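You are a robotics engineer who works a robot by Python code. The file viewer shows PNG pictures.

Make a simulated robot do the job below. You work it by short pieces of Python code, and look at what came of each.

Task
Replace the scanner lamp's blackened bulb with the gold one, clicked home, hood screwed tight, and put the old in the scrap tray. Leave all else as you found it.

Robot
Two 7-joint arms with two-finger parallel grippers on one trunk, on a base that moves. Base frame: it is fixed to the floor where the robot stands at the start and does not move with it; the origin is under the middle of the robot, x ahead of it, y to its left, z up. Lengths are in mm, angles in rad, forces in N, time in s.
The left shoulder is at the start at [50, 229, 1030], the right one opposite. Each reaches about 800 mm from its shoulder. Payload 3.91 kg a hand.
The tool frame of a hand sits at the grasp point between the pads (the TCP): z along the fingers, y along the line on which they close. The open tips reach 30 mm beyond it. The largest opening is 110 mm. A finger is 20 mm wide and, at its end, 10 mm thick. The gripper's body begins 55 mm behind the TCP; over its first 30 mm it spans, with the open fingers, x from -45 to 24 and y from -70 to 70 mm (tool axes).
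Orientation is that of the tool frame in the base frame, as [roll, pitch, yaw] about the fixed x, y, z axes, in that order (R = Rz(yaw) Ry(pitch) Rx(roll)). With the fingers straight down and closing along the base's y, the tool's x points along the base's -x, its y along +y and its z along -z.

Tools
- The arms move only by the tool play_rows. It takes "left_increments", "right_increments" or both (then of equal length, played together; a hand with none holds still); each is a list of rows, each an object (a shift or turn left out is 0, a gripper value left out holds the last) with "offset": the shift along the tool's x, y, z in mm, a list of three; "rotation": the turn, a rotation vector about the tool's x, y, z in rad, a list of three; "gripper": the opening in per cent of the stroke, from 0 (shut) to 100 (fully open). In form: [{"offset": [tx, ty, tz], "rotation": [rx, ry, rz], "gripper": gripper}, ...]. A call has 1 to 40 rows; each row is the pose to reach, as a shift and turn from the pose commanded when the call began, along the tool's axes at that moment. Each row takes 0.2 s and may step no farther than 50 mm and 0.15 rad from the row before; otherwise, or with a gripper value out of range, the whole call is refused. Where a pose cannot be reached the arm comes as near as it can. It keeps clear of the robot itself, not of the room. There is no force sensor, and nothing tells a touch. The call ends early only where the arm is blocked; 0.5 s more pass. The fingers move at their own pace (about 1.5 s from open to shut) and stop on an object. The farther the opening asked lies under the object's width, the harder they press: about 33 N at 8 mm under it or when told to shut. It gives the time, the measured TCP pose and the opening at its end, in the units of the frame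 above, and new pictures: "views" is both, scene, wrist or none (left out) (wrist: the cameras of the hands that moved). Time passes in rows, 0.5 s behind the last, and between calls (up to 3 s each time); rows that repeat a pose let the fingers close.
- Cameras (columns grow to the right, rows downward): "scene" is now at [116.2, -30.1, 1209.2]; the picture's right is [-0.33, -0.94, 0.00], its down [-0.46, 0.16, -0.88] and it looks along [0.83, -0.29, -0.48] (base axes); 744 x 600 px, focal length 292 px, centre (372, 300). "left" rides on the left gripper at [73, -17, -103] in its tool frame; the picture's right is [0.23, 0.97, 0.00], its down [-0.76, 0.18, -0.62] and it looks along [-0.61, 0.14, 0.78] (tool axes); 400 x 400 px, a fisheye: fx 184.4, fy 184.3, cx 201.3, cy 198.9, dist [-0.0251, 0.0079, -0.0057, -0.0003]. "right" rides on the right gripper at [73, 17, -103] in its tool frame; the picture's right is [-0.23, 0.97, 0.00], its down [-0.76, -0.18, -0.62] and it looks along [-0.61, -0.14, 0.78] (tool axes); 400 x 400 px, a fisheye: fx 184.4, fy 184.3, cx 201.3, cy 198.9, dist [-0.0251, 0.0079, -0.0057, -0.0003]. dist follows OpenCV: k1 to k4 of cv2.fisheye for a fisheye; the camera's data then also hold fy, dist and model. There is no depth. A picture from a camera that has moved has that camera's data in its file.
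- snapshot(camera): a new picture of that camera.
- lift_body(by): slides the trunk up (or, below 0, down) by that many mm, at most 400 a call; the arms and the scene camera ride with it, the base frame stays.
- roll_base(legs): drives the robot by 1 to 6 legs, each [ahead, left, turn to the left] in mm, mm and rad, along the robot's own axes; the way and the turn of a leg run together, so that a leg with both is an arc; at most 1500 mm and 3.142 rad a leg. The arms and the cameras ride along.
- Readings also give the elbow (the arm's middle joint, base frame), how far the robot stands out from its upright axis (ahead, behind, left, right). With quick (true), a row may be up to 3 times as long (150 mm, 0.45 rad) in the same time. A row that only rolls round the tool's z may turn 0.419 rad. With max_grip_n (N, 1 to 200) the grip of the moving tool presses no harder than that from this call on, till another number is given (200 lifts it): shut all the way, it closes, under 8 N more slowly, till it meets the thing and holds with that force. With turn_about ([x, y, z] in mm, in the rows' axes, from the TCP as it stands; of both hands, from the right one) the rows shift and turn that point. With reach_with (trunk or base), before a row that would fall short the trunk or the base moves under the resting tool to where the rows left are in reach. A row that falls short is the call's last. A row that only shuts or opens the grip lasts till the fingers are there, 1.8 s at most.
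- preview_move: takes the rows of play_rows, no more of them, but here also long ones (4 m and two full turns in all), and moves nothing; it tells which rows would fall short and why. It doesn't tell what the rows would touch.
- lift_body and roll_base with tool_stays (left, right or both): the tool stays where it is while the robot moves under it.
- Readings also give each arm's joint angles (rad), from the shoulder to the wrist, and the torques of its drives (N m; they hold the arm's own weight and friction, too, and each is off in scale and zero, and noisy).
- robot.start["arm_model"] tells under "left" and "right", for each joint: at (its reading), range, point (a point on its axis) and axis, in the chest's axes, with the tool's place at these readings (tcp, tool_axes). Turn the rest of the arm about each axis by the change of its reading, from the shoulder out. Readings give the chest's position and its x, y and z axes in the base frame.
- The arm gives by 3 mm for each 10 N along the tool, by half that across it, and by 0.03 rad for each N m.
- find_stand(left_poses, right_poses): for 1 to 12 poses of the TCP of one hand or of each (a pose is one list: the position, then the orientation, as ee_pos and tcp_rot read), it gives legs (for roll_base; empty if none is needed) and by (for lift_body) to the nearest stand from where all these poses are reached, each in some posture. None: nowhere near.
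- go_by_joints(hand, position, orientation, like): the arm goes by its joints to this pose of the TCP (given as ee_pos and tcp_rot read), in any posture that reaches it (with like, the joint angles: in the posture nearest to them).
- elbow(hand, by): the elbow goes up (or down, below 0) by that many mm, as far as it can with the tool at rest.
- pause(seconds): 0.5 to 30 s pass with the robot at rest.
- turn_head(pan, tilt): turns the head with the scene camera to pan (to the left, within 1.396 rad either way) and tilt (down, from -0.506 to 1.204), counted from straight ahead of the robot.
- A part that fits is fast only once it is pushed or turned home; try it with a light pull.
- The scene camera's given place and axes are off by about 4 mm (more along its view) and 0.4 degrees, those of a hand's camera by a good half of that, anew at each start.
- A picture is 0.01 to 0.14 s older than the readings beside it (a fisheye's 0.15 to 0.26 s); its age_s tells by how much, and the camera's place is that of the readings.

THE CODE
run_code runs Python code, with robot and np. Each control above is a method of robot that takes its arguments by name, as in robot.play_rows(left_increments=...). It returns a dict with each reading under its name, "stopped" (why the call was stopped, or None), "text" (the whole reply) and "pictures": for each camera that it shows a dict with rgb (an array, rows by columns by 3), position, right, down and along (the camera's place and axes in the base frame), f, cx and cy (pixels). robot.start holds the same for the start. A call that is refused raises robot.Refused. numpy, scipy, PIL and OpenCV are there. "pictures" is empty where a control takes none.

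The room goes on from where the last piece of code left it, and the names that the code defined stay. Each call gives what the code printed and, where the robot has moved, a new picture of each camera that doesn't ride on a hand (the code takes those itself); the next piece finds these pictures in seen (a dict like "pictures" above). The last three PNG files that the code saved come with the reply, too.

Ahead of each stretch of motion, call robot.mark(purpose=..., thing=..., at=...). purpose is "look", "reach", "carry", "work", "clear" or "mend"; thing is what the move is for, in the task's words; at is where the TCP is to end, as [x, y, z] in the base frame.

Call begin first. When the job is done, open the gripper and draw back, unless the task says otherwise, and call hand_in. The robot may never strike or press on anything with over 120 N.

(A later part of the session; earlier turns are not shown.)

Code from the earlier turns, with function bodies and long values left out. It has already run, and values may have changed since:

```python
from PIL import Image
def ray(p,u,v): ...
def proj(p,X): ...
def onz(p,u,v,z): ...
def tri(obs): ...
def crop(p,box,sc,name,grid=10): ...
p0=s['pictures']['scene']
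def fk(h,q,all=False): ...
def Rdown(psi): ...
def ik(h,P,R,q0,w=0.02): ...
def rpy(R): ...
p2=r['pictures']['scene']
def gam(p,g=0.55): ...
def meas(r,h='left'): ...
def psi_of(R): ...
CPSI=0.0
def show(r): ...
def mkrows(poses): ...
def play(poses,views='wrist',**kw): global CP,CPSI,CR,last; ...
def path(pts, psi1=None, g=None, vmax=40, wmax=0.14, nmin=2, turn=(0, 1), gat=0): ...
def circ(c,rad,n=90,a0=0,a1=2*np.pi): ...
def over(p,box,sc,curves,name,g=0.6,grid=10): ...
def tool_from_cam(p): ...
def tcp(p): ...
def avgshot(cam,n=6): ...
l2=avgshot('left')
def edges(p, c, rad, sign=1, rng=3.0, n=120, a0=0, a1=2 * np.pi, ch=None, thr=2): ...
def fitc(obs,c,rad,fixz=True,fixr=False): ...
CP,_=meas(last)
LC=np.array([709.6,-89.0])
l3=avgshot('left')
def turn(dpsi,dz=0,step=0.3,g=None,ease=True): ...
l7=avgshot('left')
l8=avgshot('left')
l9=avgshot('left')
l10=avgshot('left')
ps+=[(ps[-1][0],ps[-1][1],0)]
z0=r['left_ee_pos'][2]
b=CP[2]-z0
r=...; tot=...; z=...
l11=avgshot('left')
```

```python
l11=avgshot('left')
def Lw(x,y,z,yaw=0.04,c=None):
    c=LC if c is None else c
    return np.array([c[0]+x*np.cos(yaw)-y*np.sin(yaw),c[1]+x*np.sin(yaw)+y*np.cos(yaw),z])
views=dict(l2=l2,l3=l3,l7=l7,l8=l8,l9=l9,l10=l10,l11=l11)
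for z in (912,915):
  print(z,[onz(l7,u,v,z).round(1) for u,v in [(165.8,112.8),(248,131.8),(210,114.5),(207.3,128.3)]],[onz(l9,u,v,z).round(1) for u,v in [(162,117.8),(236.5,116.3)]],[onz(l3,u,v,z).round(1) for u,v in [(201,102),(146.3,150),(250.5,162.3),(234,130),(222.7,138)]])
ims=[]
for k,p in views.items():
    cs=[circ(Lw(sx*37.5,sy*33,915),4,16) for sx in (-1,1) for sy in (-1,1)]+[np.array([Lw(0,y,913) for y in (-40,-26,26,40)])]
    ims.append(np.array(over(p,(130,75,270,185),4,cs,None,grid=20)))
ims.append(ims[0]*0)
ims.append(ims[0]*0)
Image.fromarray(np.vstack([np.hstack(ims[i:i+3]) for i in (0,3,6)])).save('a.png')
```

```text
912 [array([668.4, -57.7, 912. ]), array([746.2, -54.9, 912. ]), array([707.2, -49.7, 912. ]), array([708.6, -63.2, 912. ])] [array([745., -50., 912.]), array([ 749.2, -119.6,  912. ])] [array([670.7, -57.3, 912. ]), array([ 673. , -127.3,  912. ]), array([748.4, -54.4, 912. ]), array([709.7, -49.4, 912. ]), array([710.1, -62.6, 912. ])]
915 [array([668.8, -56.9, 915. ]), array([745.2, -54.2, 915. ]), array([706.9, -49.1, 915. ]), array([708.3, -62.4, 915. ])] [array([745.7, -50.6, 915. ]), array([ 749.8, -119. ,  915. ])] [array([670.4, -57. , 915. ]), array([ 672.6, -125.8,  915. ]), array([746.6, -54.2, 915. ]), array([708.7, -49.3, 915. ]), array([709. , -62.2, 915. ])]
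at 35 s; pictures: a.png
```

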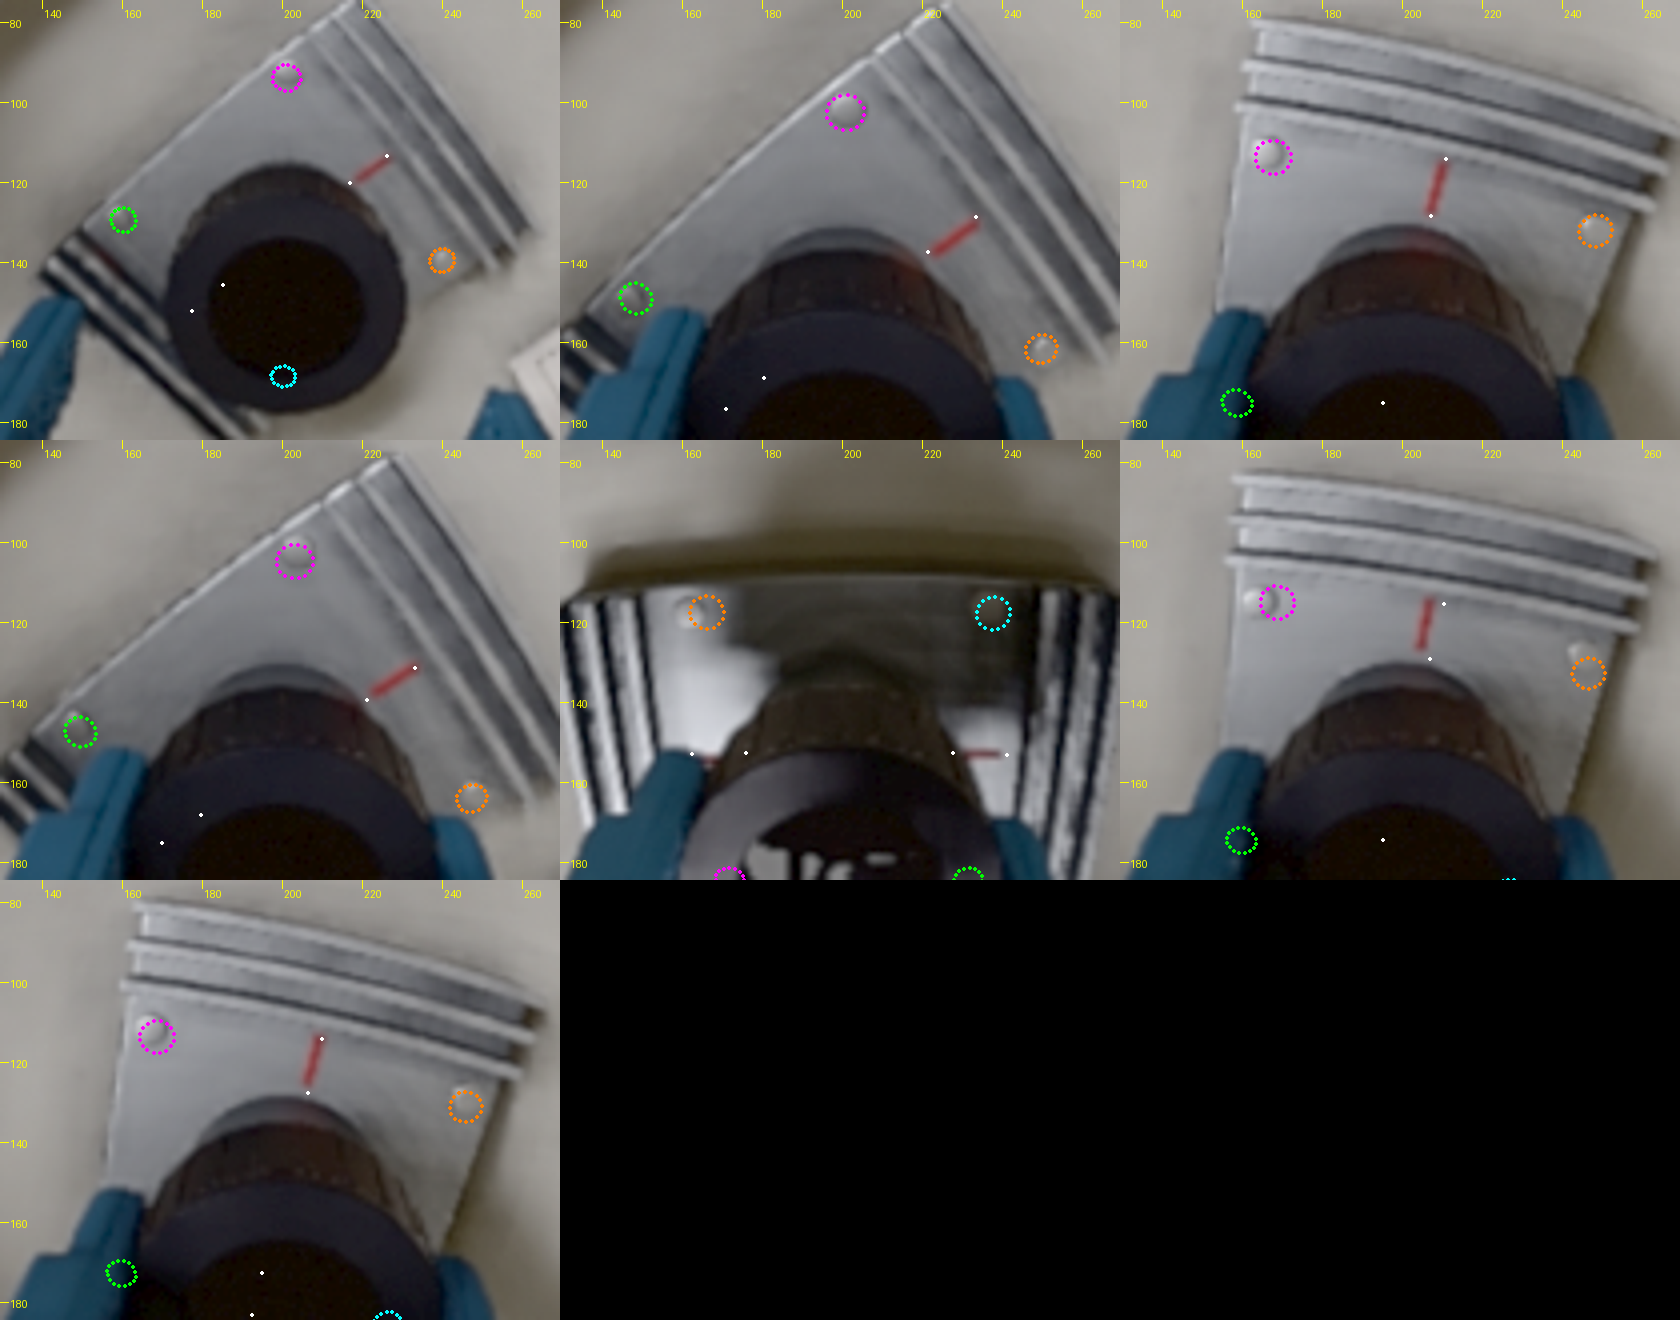

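```python
import matplotlib;matplotlib.use('Agg');import matplotlib.pyplot as plt
fig,ax=plt.subplots(2,1,figsize=(14,10))
for k,p in dict(l3=l3,l7=l7,l8=l8,l10=l10,l11=l11).items():
    a=p['fl'][:,195:206,:].mean(1)
    ax[0].plot(np.arange(190,222),a[190:222,0],'.-',label=k)
    ax[1].plot(np.arange(122,172),a[122:172].mean(1),'.-',label=k)
for a in ax:a.grid();a.legend()
ax[0].set_ylim(0,25)
plt.savefig('a.png');plt.close()
Image.fromarray(np.hstack([np.array(crop(gam(p,.4),(155,120,245,225),4,None)) for p in (l3,l7,l10,l11)])).save('b.png')
```

```text
Traceback (most recent call last):
  File "code24", line 2, in <module>
    import matplotlib;matplotlib.use('Agg');import matplotlib.pyplot as plt
    ^^^^^^^^^^^^^^^^^
ModuleNotFoundError: No module named 'matplotlib'
at 35 s; pictures: none, as the robot has not moved
```

```python
print('   ',np.arange(194,220))
for k,p in dict(l3=l3,l7=l7,l8=l8,l10=l10,l11=l11).items():
    a=p['fl'][:,195:206,:].mean(1)
    print(k,a[194:220,0].round(1))
Image.fromarray(np.hstack([np.array(crop(gam(p,.4),(155,120,245,225),5,None)) for p in (l3,l7,l10,l11)])).save('b.png')
```

```text
[194 195 196 197 198 199 200 201 202 203 204 205 206 207 208 209 210 211 212 213 214 215 216 217 218 219]
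l3 [3.3 3.6 3.4 3.5 3.5 3.5 3.5 3.5 3.4 3.4 3.5 3.2 2.5 1.5 0.7 0.5 0.5 2.  4.2 5.3 5.7 5.7 5.7 5.6 4.7 5.9]
l7 [3.9 4.  3.8 3.7 4.  4.  3.8 3.9 3.8 4.  3.2 1.1 0.5 0.7 0.7 0.5 0.5 1.6 2.7 3.5 4.2 4.  3.9 3.6 2.4 8.9]
l8 [ 3.4  3.3  3.4  3.2  3.4  3.5  3.5  3.1  2.5  2.   1.4  0.6  0.3  0.5  1.7  3.8  5.1  5.6  5.6  5.7  5.5  5.5  4.6 14.  38.9 58.4]
l10 [  3.6   3.6   3.5   3.7   3.4   3.6   3.5   1.8   0.8   0.4   0.5   0.4   0.3   0.6   1.    2.3   3.1   3.6   3.6   3.6   3.5   3.    1.7  27.9  76.2 113.8]
l11 [  3.5   3.3   3.4   3.3   2.5   0.7   0.2   0.4   0.2   0.4   0.3   0.2   0.5   1.5   2.6   3.4   3.8   3.8   4.    3.9   3.3   2.3  37.1  88.5 113.3 113.7]
at 35 s; pictures: b.png
```

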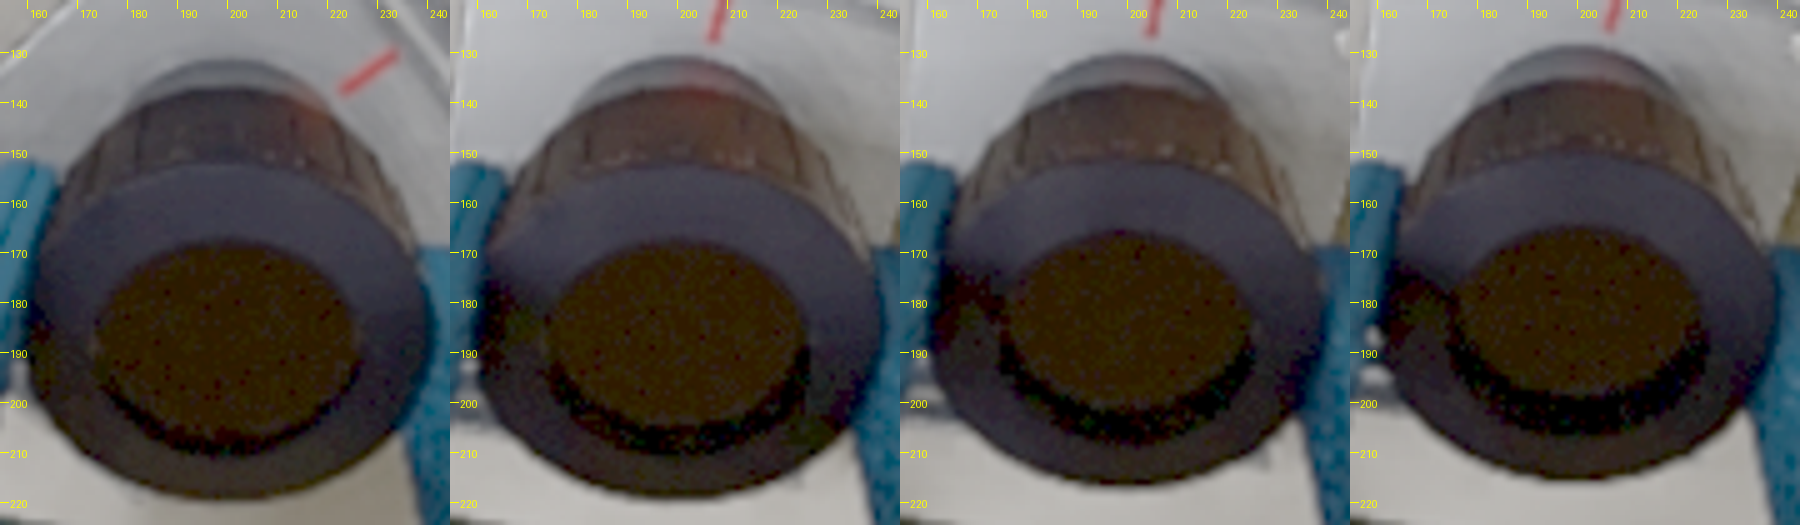

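```python
ps=[(CP,CPSI,62)]+turn(-5.6,-4.0,step=.41)
ps+=[(ps[-1][0],ps[-1][1],0)]
r=play(ps)
z0=r['left_ee_pos'][2];b=CP[2]-z0
for d,dz in ((2.4,5.3),(1.6,.5),(1.6,.5)):
    r=play(turn(d,dz,step=.4));tot+=d
    z=r['left_ee_pos'][2];print(tot,z,CP[2]-z,b)
    if CP[2]-z<5.8: break
l12=avgshot('left');print(tcp(l12)[0])
crop(gam(l12,.5),(80,40,320,260),5,'a.png',grid=20)
```

```text
t 40.1 stop None P [708.9 -88.  982. ] psi -0.852 z [ 0.006  0.002 -1.   ] w 56.7 
  q [1.831, 0.517, -1.703, 1.997, -1.37, 1.478, -2.541] tau [11.06, -4.39, 2.96, 1.45, 0.96, -0.64, 0.13] cmd [709.6 -89.  985.8] -0.85
t 42.0 stop None P [707.9 -88.8 985.8] psi 1.550 z [-0.001  0.001 -1.   ] w 56.7 
  q [1.984, 0.489, -1.861, 1.993, -1.267, 1.351, -0.176] tau [12.04, -3.28, 2.39, 0.01, 0.02, 0.07, 0.09] cmd [709.6 -89.  991.1] 1.55
19.25 985.8 5.300000000000182 3.800000000000182
[708.471 -89.432 986.589]
at 42 s; pictures: scene, a.png
```

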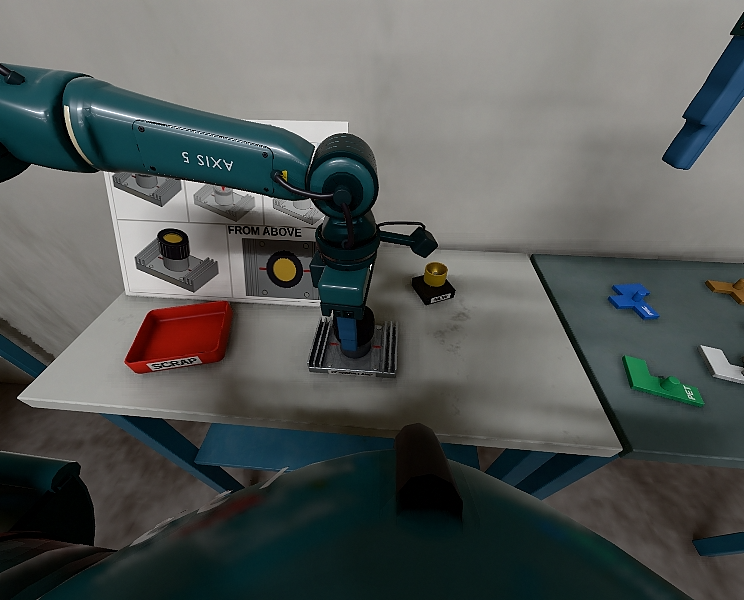

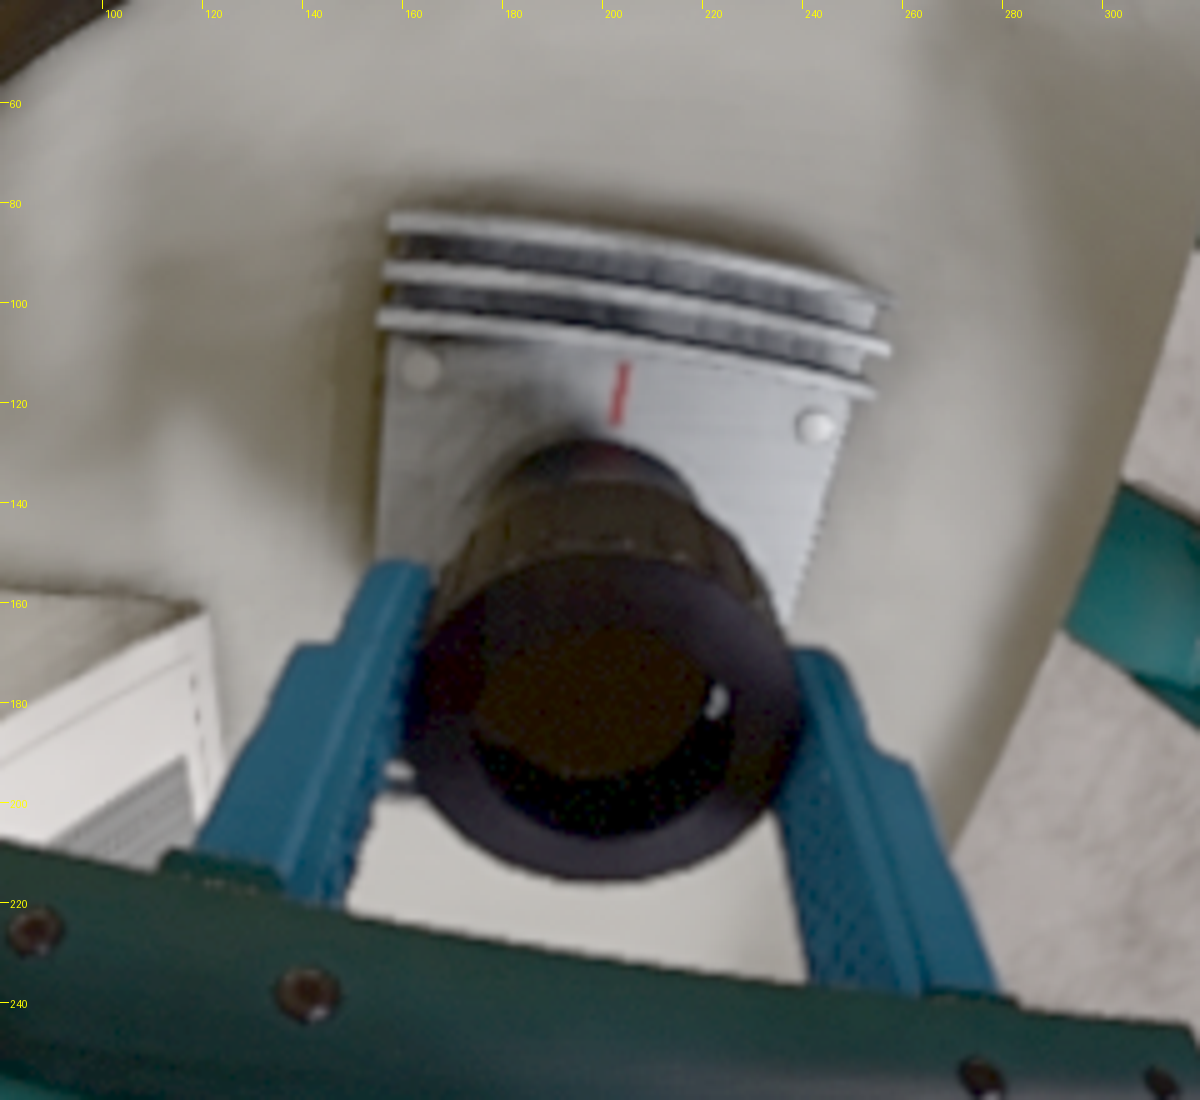

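```python
print(tri([(l3,267.5,189.8),(l8,262.7,190.3),(l11,284.5,143),(l12,120.5,161),(l2,256.5,165.8)]))
P,R=tcp(l12)
E=edges(l12,P+R@np.array([0,0,4.]),28.7,a0=0,a1=2*np.pi,thr=6)
for dz in (2,4,6):
    x=fitc([(l12,E)],(*P[:2],P[2]-dz),28.7);print(dz,x,R.T@(np.array([*x[0][:2],P[2]-dz])-P))
over(l12,(140,110,260,230),9,[circ(P+R@np.array([0,0,4.]),28.7),circ(P+R@np.array([0,0,4.]),19),circ(P+R@np.array([0,0,35.]),28.7)],'a.png',g=.45)
print([onz(p2,u,v,903).round(1) for u,v in [(394.5,377.3),(309,371.5)]])
print(tri([(p2,394.5,377.3),(p0,344.5,298.2)]),tri([(p2,309,371.5),(p0,285,309.3)]),tri([(p2,424.7,304.7),(p0,346,269.3)]))
```

```text
(array([798.326, -55.403, 903.325]), [array([ 0.2, -0.5]), array([0.8, 1.3]), array([0.4, 1.2]), array([ 1.3, -1. ]), array([ 0.5, -1. ])])
2 (array([709.51, -90.84, 984.59,  29.36]), 0.14, 55) [ 1.383 -1.072  2.   ]
4 (array([709.24, -89.48, 982.59,  29.92]), 0.14, 55) [ 0.028 -0.773  3.999]
6 (array([708.96, -88.12, 980.59,  30.47]), 0.14, 55) [-1.326 -0.465  5.999]
[array([ 671.2, -154.7,  903. ]), array([665.6, -27.8, 903. ])]
(array([ 670.95 , -156.426,  902.177]), [array([1.2, 0.6]), array([-0.8, -0.1])]) (array([665.564, -28.972, 901.818]), [array([0.9, 0.5]), array([-0.7, -0.2])]) (array([ 825.965, -200.925,  902.967]), [array([0.7, 0.3]), array([-0.5, -0.1])])
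at 42 s; pictures: a.png
```

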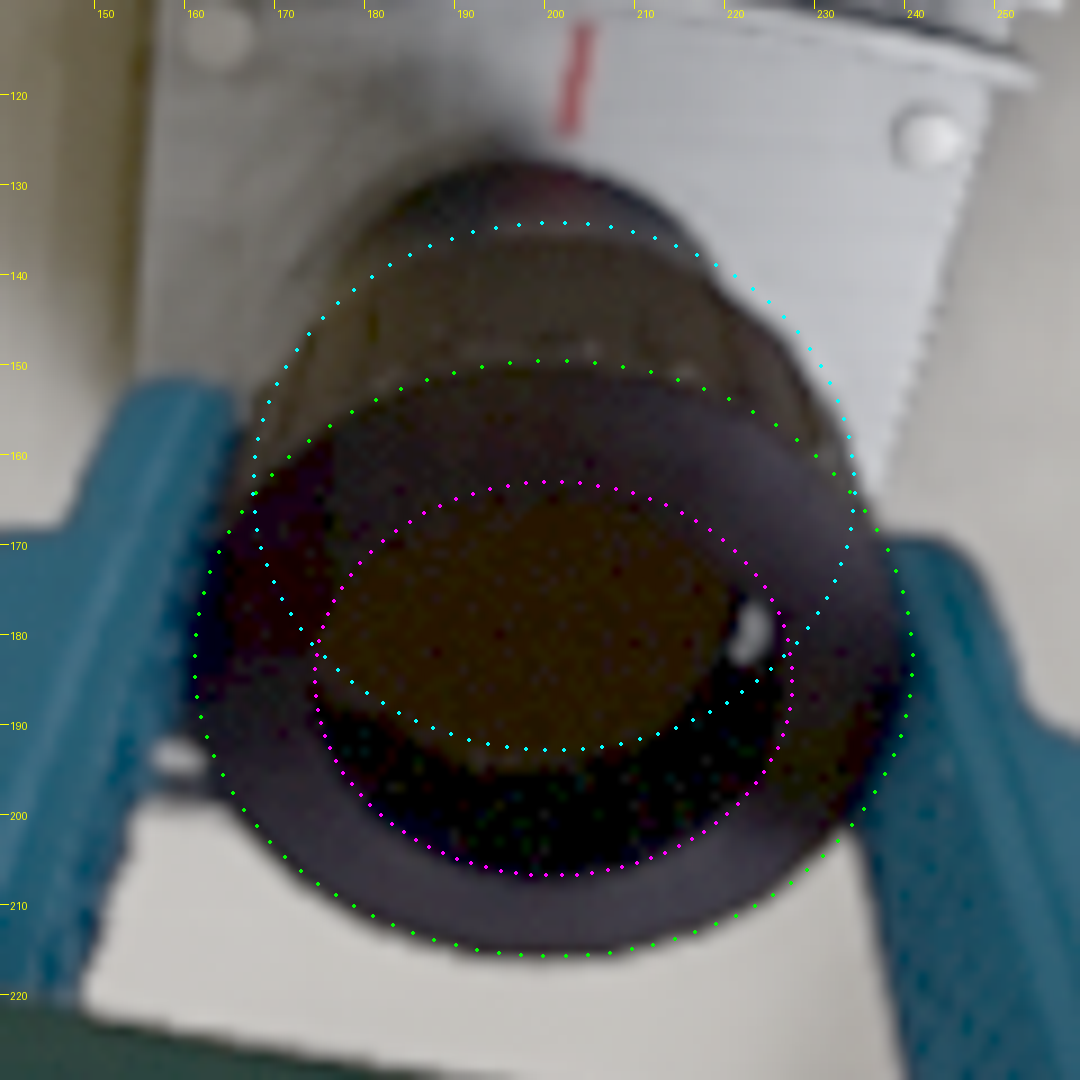

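```python
CP=np.array([708.2,-89.1,986.3])
HS=np.array([692.,-225])
robot.mark(purpose="carry",thing="hood, set aside on the table",at=[*HS,935])
ps=[(np.array(p,float),a,None) for p,a in [((709.3,-88.5,996),1.55),((709.5,-88.5,1012),1.53),((709,-95,1026),1.45),((706,-120,1031),1.33),((701,-158,1022),1.2),((696,-195,1000),1.07),((693,-218,974),0.96),((692,-225,953),0.9),((692,-225,941),0.9),((692,-225,936),0.9),((692,-225,934.5),0.9)]]
print(robot.preview_move(left_increments=mkrows(ps))['text'])
r=play(ps)
l13=avgshot('left');print(tcp(l13)[0])
crop(gam(l13,.6),(0,0,400,400),3,'a.png',grid=20)
p4=avgshot('scene');crop(gam(p4),(300,290,490,400),7,'b.png')
```

```text
every row is in reach
t 44.6 stop None P [ 692.6 -222.9  935.4] psi 0.906 z [ 0.005  0.004 -1.   ] w 57.3 
  q [1.834, 0.049, -1.834, 1.731, -1.346, 1.292, -0.623] tau [12.08, -0.57, 2.64, 0.32, 0.05, 0.01, 0.16] cmd [ 692.  -225.   934.5] 0.9
[ 693.892 -224.298  935.264]
at 45 s; pictures: scene, a.png, b.png
```

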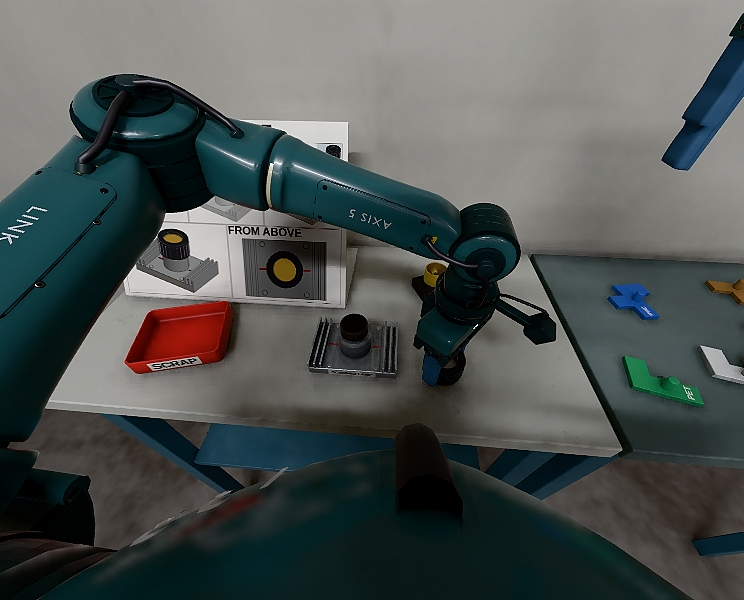

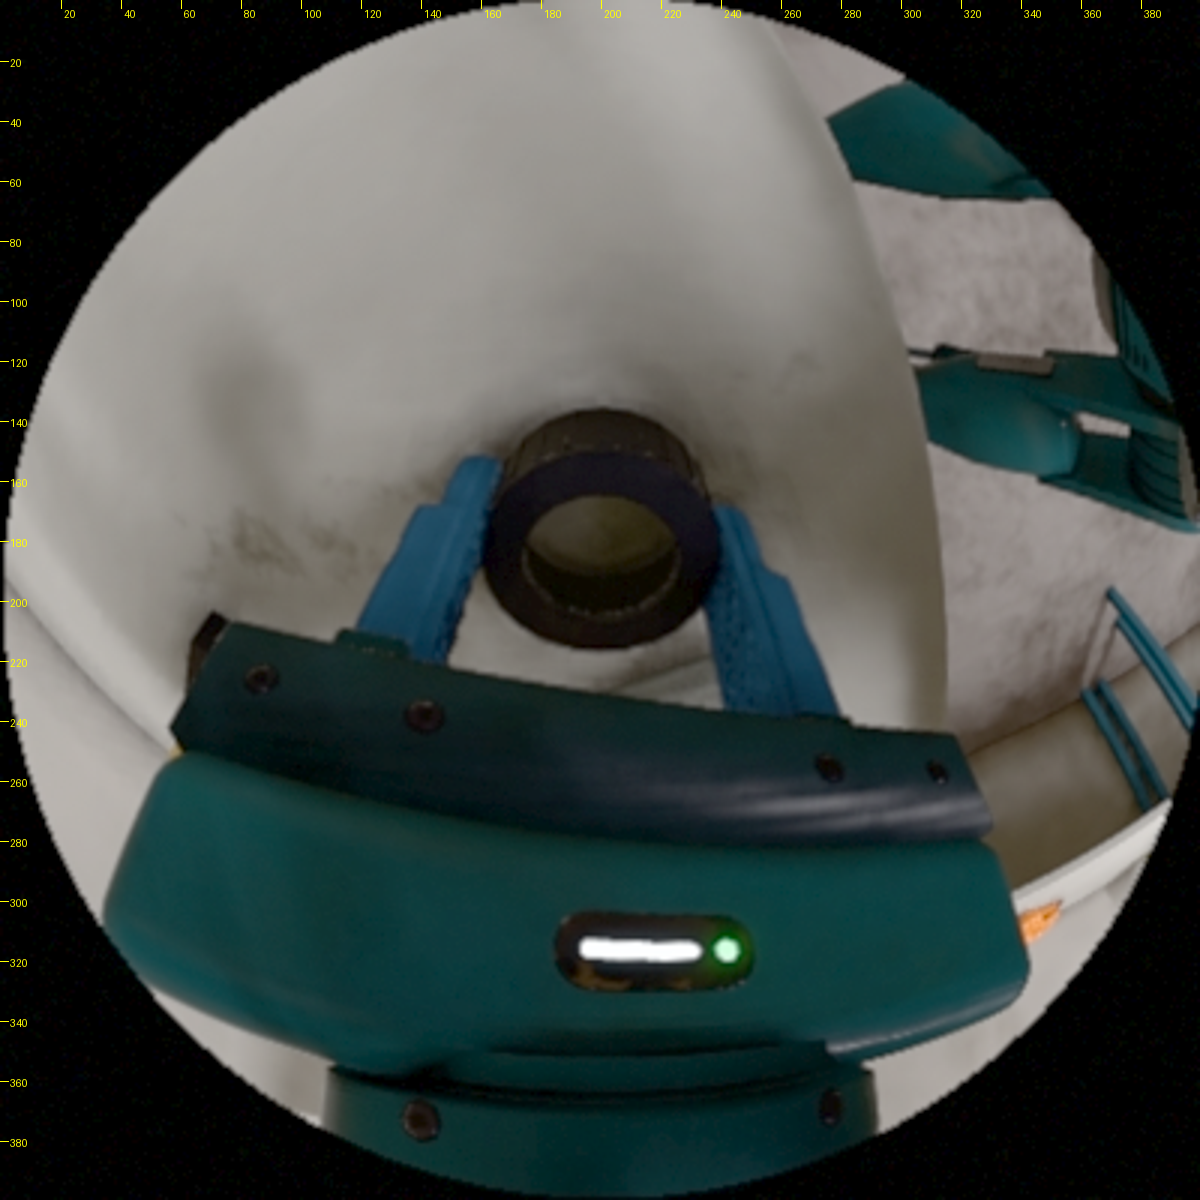

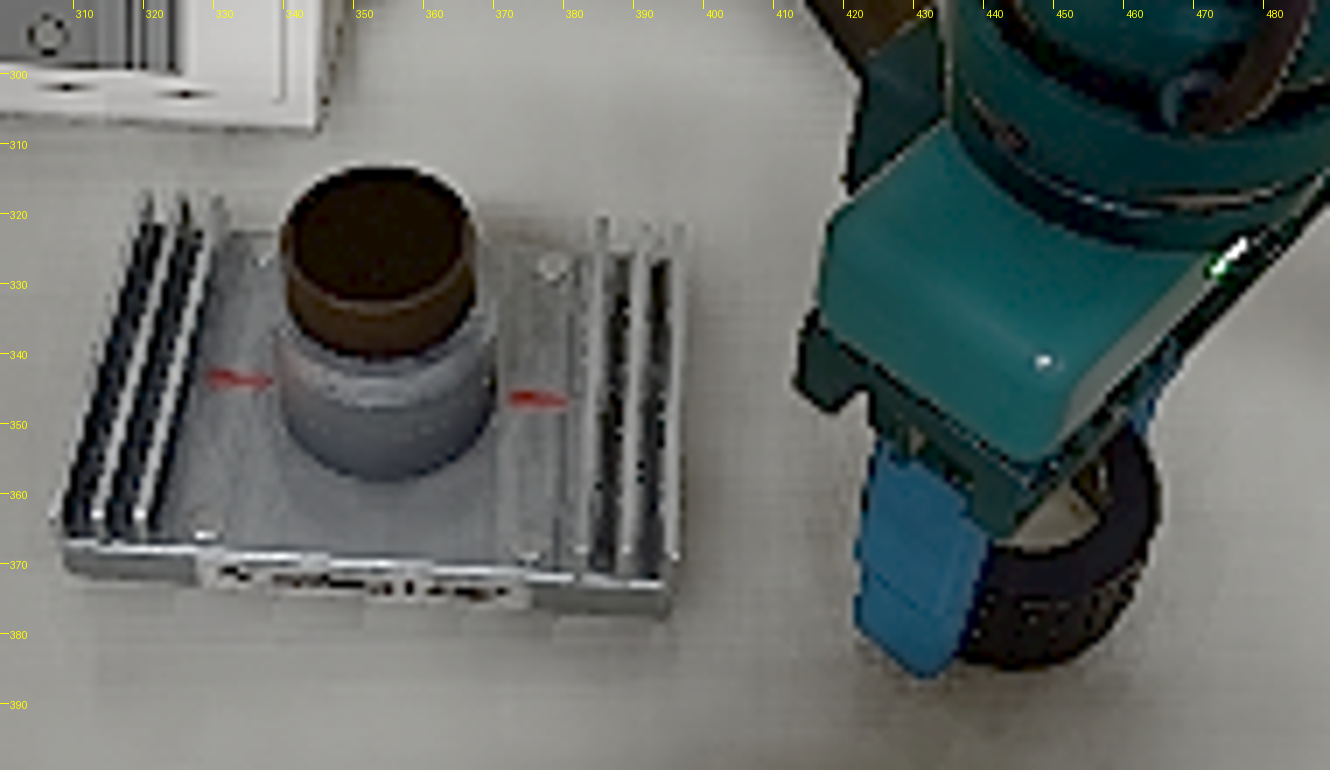

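```python
cs=(710.9,-90.0)  # lamp axis as the scene camera sees it (at z=974)
over(p4,(325,305,385,365),16,[circ((712,-90,968),19.5),circ((712,-90,950),19.5),circ((712,-90,950),24),circ((712,-90,912),24.5)],'b.png')
robot.mark(purpose="carry",thing="hood, set aside on the table",at=[*HS,933])
r=play([(np.array([*HS,933.]),0.9,None),(np.array([*HS,933.]),0.9,64)])
lh=avgshot('left');print(tcp(lh)[0])
robot.mark(purpose="reach",thing="blackened bulb",at=[709.5,-88.5,1012])
ps=[(np.array(p,float),a,g) for p,a,g in [((692,-225,948),.9,None),((692,-225,973),.86,None),((694,-210,1000),.74,None),((699,-175,1017),.6,54),((704,-138,1022),.46,None),((707.5,-110,1020),.32,None),((709,-95,1016),.18,None),((709.5,-89.5,1013),.07,None),((709.5,-88.5,1012),.04,None)]]
r=play(ps)
l14=avgshot('left');print(tcp(l14)[0])
crop(gam(l14,.6),(80,40,320,260),5,'a.png',grid=20)
```

```text
t 45.4 stop None P [ 692.1 -224.6  934.5] psi 0.900 z [-0.001  0.002 -1.   ] w 70.8 
  q [1.829, 0.049, -1.836, 1.731, -1.347, 1.29, -0.628] tau [12.77, -1.31, 2.7, 0.22, 0.15, 0.17, 0.11] cmd [ 692. -225.  933.] 0.9
[ 692.08  -224.853  933.222]
t 47.5 stop None P [ 710.3  -88.  1012.7] psi 0.036 z [ 0.001 -0.003 -1.   ] w 59.0 
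  q [1.885, 0.518, -1.669, 1.97, -1.297, 1.518, -1.676] tau [11.63, -2.85, 2.63, 0.14, 0.04, -0.07, 0.13] cmd [ 709.5  -88.5 1012. ] 0.04
[ 709.726  -88.167 1011.502]
at 48 s; pictures: scene, b.png, a.png
```

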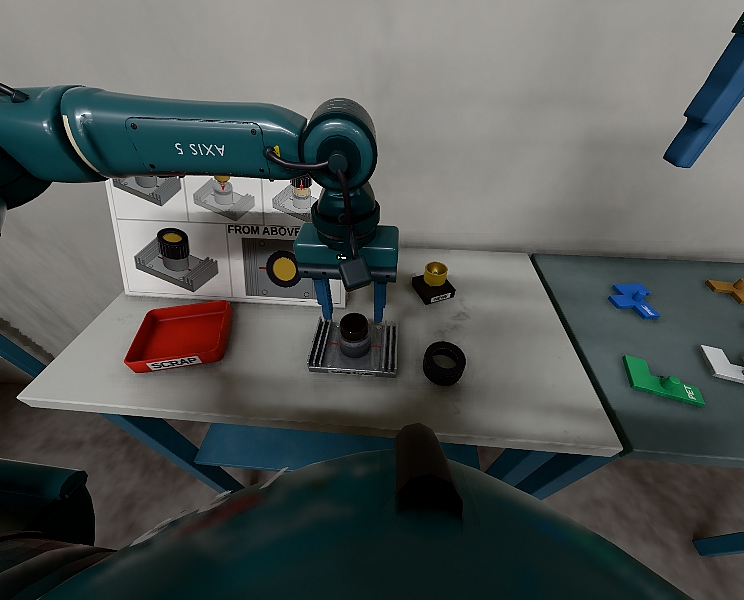

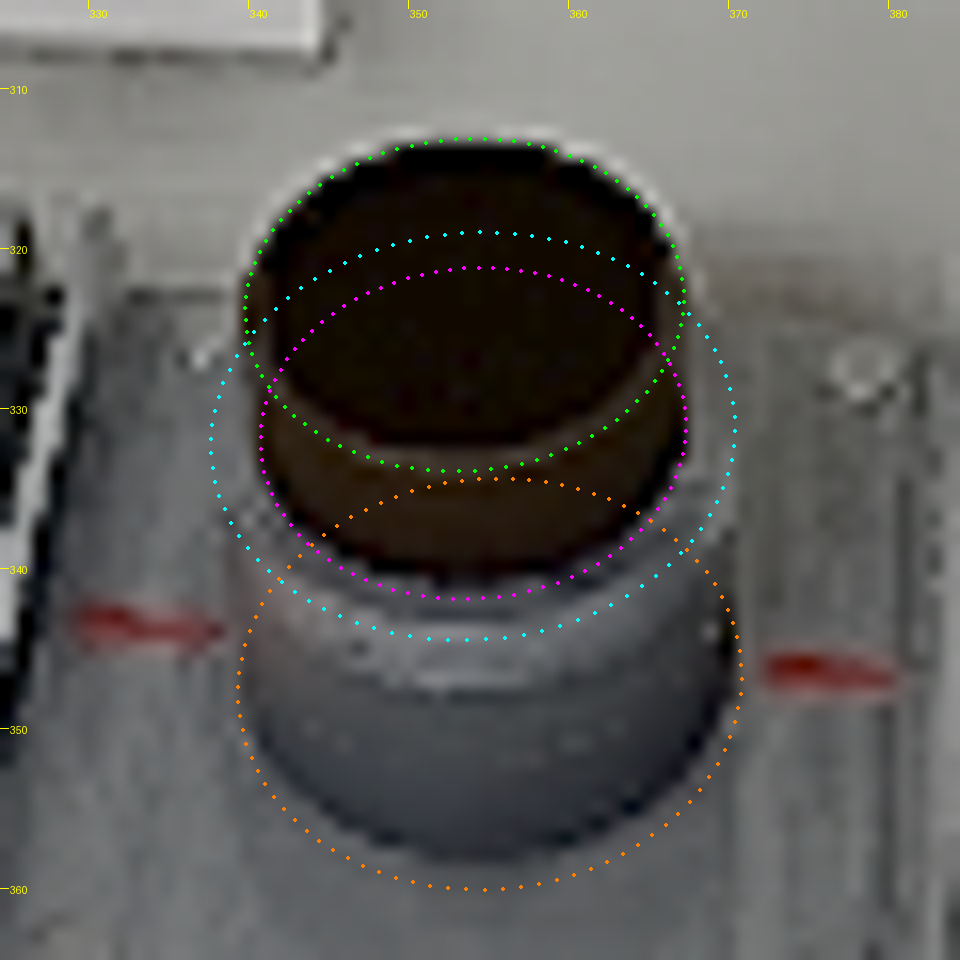

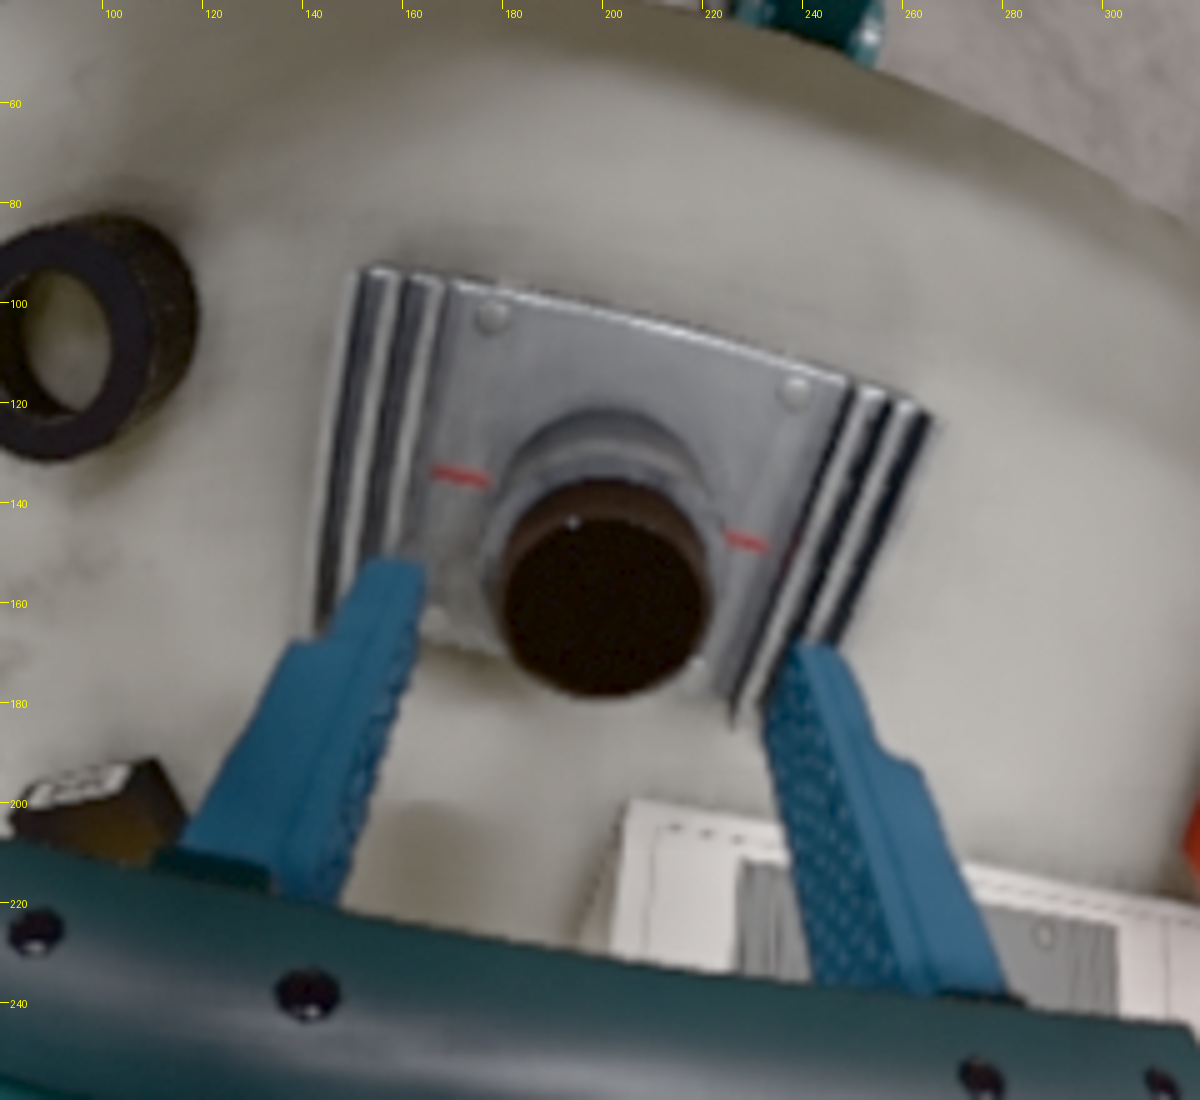

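```python
E=edges(l14,(709.6,-88.2,968),18,a0=-1.9,a1=1.9,thr=5)
for z in (964,966,968,970):
    print(z,fitc([(l14,E)],(709.6,-88.2,z),18))
c=(709.6,-88.2)
over(l14,(160,112,245,190),14,[circ((*c,967),18),circ((*c,950),18),circ((*c,950),24),circ((*c,914),23.5)],'a.png',g=.6)
p5=avgshot('scene');crop(gam(p5),(325,305,385,365),16,'b.png')
```

```text
964 (array([712.18, -88.25, 968.1 ,  19.78]), 0.22, 104)
966 (array([711.19, -88.5 , 966.04,  19.51]), 0.21, 104)
968 (array([710.21, -88.75, 967.13,  19.25]), 0.21, 104)
970 (array([709.22, -88.99, 969.97,  18.98]), 0.21, 104)
at 48 s; pictures: a.png, b.png
```

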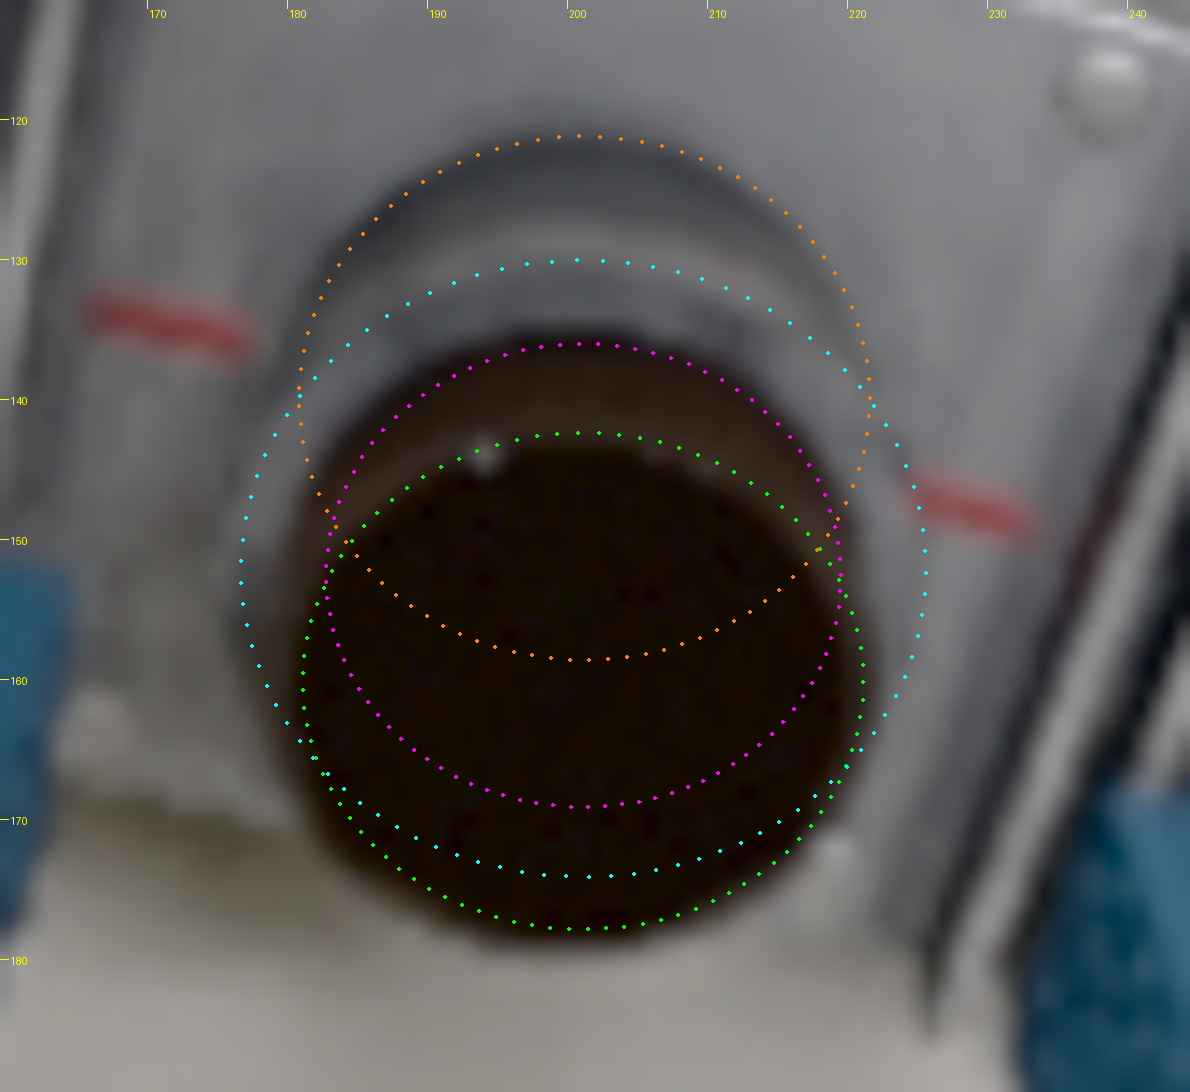

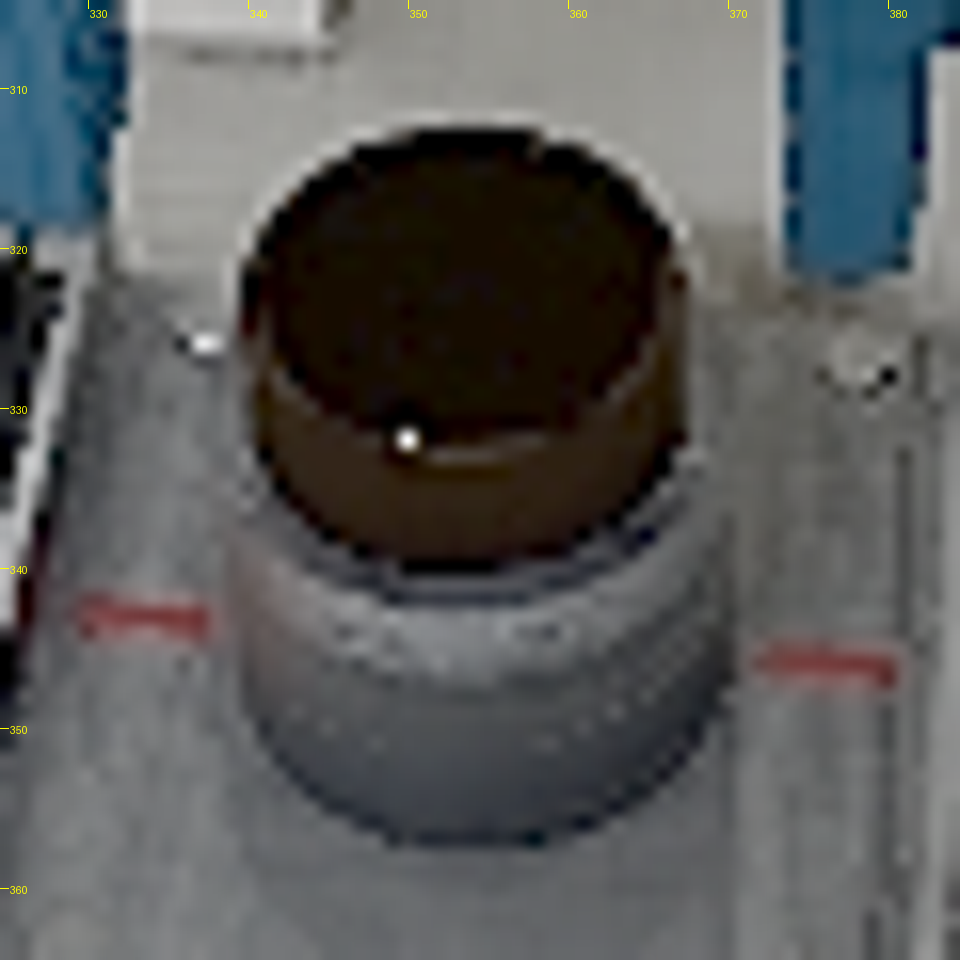

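```python
B=np.array([709.5,-88.6])
robot.mark(purpose="reach",thing="blackened bulb",at=[*B,986])
ps=[(np.array([*B,z]),.04,None) for z in (1003,992,986.5,986)]+[(np.array([*B,986]),.04,0)]
r=play(ps)
lo=avgshot('left');print(tcp(lo)[0]);ro=r
po=avgshot('scene')
crop(gam(lo,.6),(130,80,270,220),7,'a.png')
crop(gam(po),(315,295,395,375),12,'b.png')
```

```text
t 49.2 stop None P [708.7 -88.2 985.2] psi 0.040 z [-0.001 -0.003 -1.   ] w 38.3 
  q [1.84, 0.522, -1.702, 1.993, -1.356, 1.478, -1.656] tau [11.7, -3.54, 2.54, 0.07, 0.15, 0.22, 0.16] cmd [709.5 -88.6 986. ] 0.04
[709.675 -88.056 984.097]
at 49 s; pictures: scene, a.png, b.png
```

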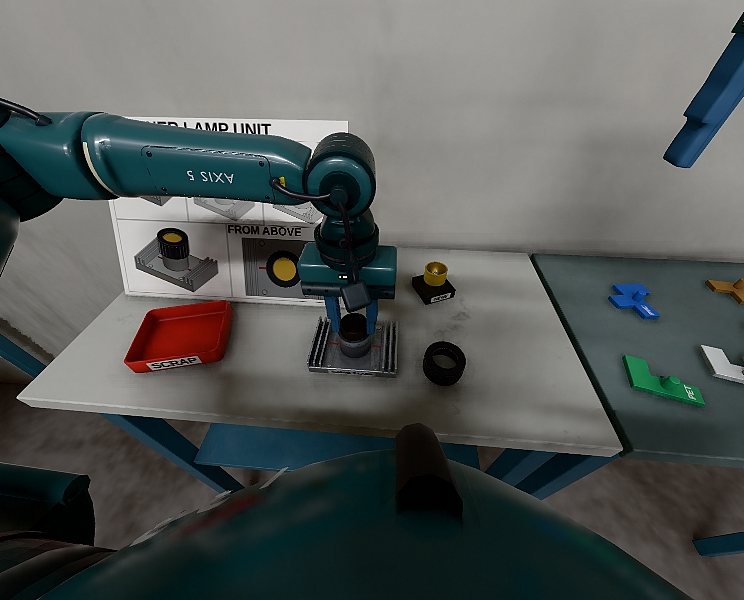

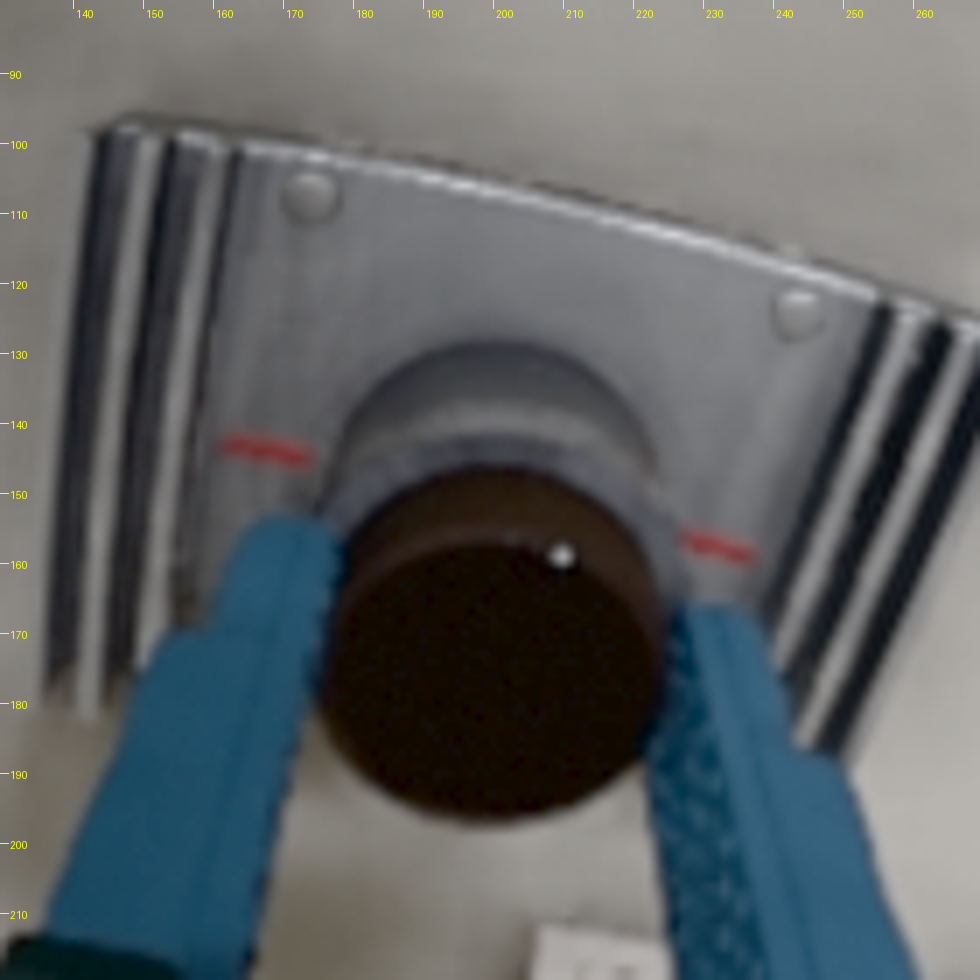

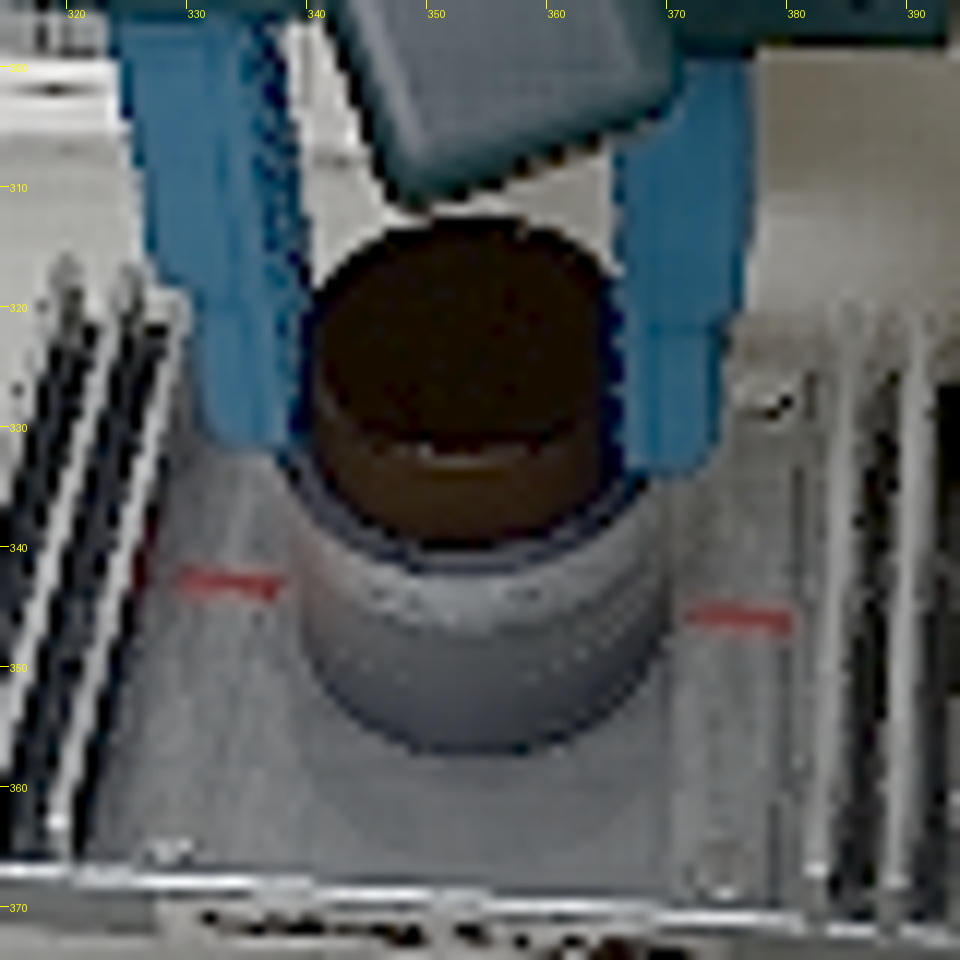

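```python
robot.mark(purpose="work",thing="pull the blackened bulb out",at=[*B,996])
r=play([(np.array([*B,z]),.04,None) for z in (989,992,995,996)])
l15=avgshot('left');print(tcp(l15)[0])
crop(gam(l15,.6),(130,80,270,220),7,'a.png')
```

```text
t 50.2 stop None P [709.7 -87.7 997.4] psi 0.040 z [-0.001 -0.003 -1.   ] w 38.3 
  q [1.857, 0.522, -1.682, 1.986, -1.332, 1.497, -1.662] tau [12.18, -2.43, 2.7, 0.01, 0.15, 0.12, 0.09] cmd [709.5 -88.6 996. ] 0.04
[708.958 -87.69  997.587]
at 50 s; pictures: scene, a.png
```

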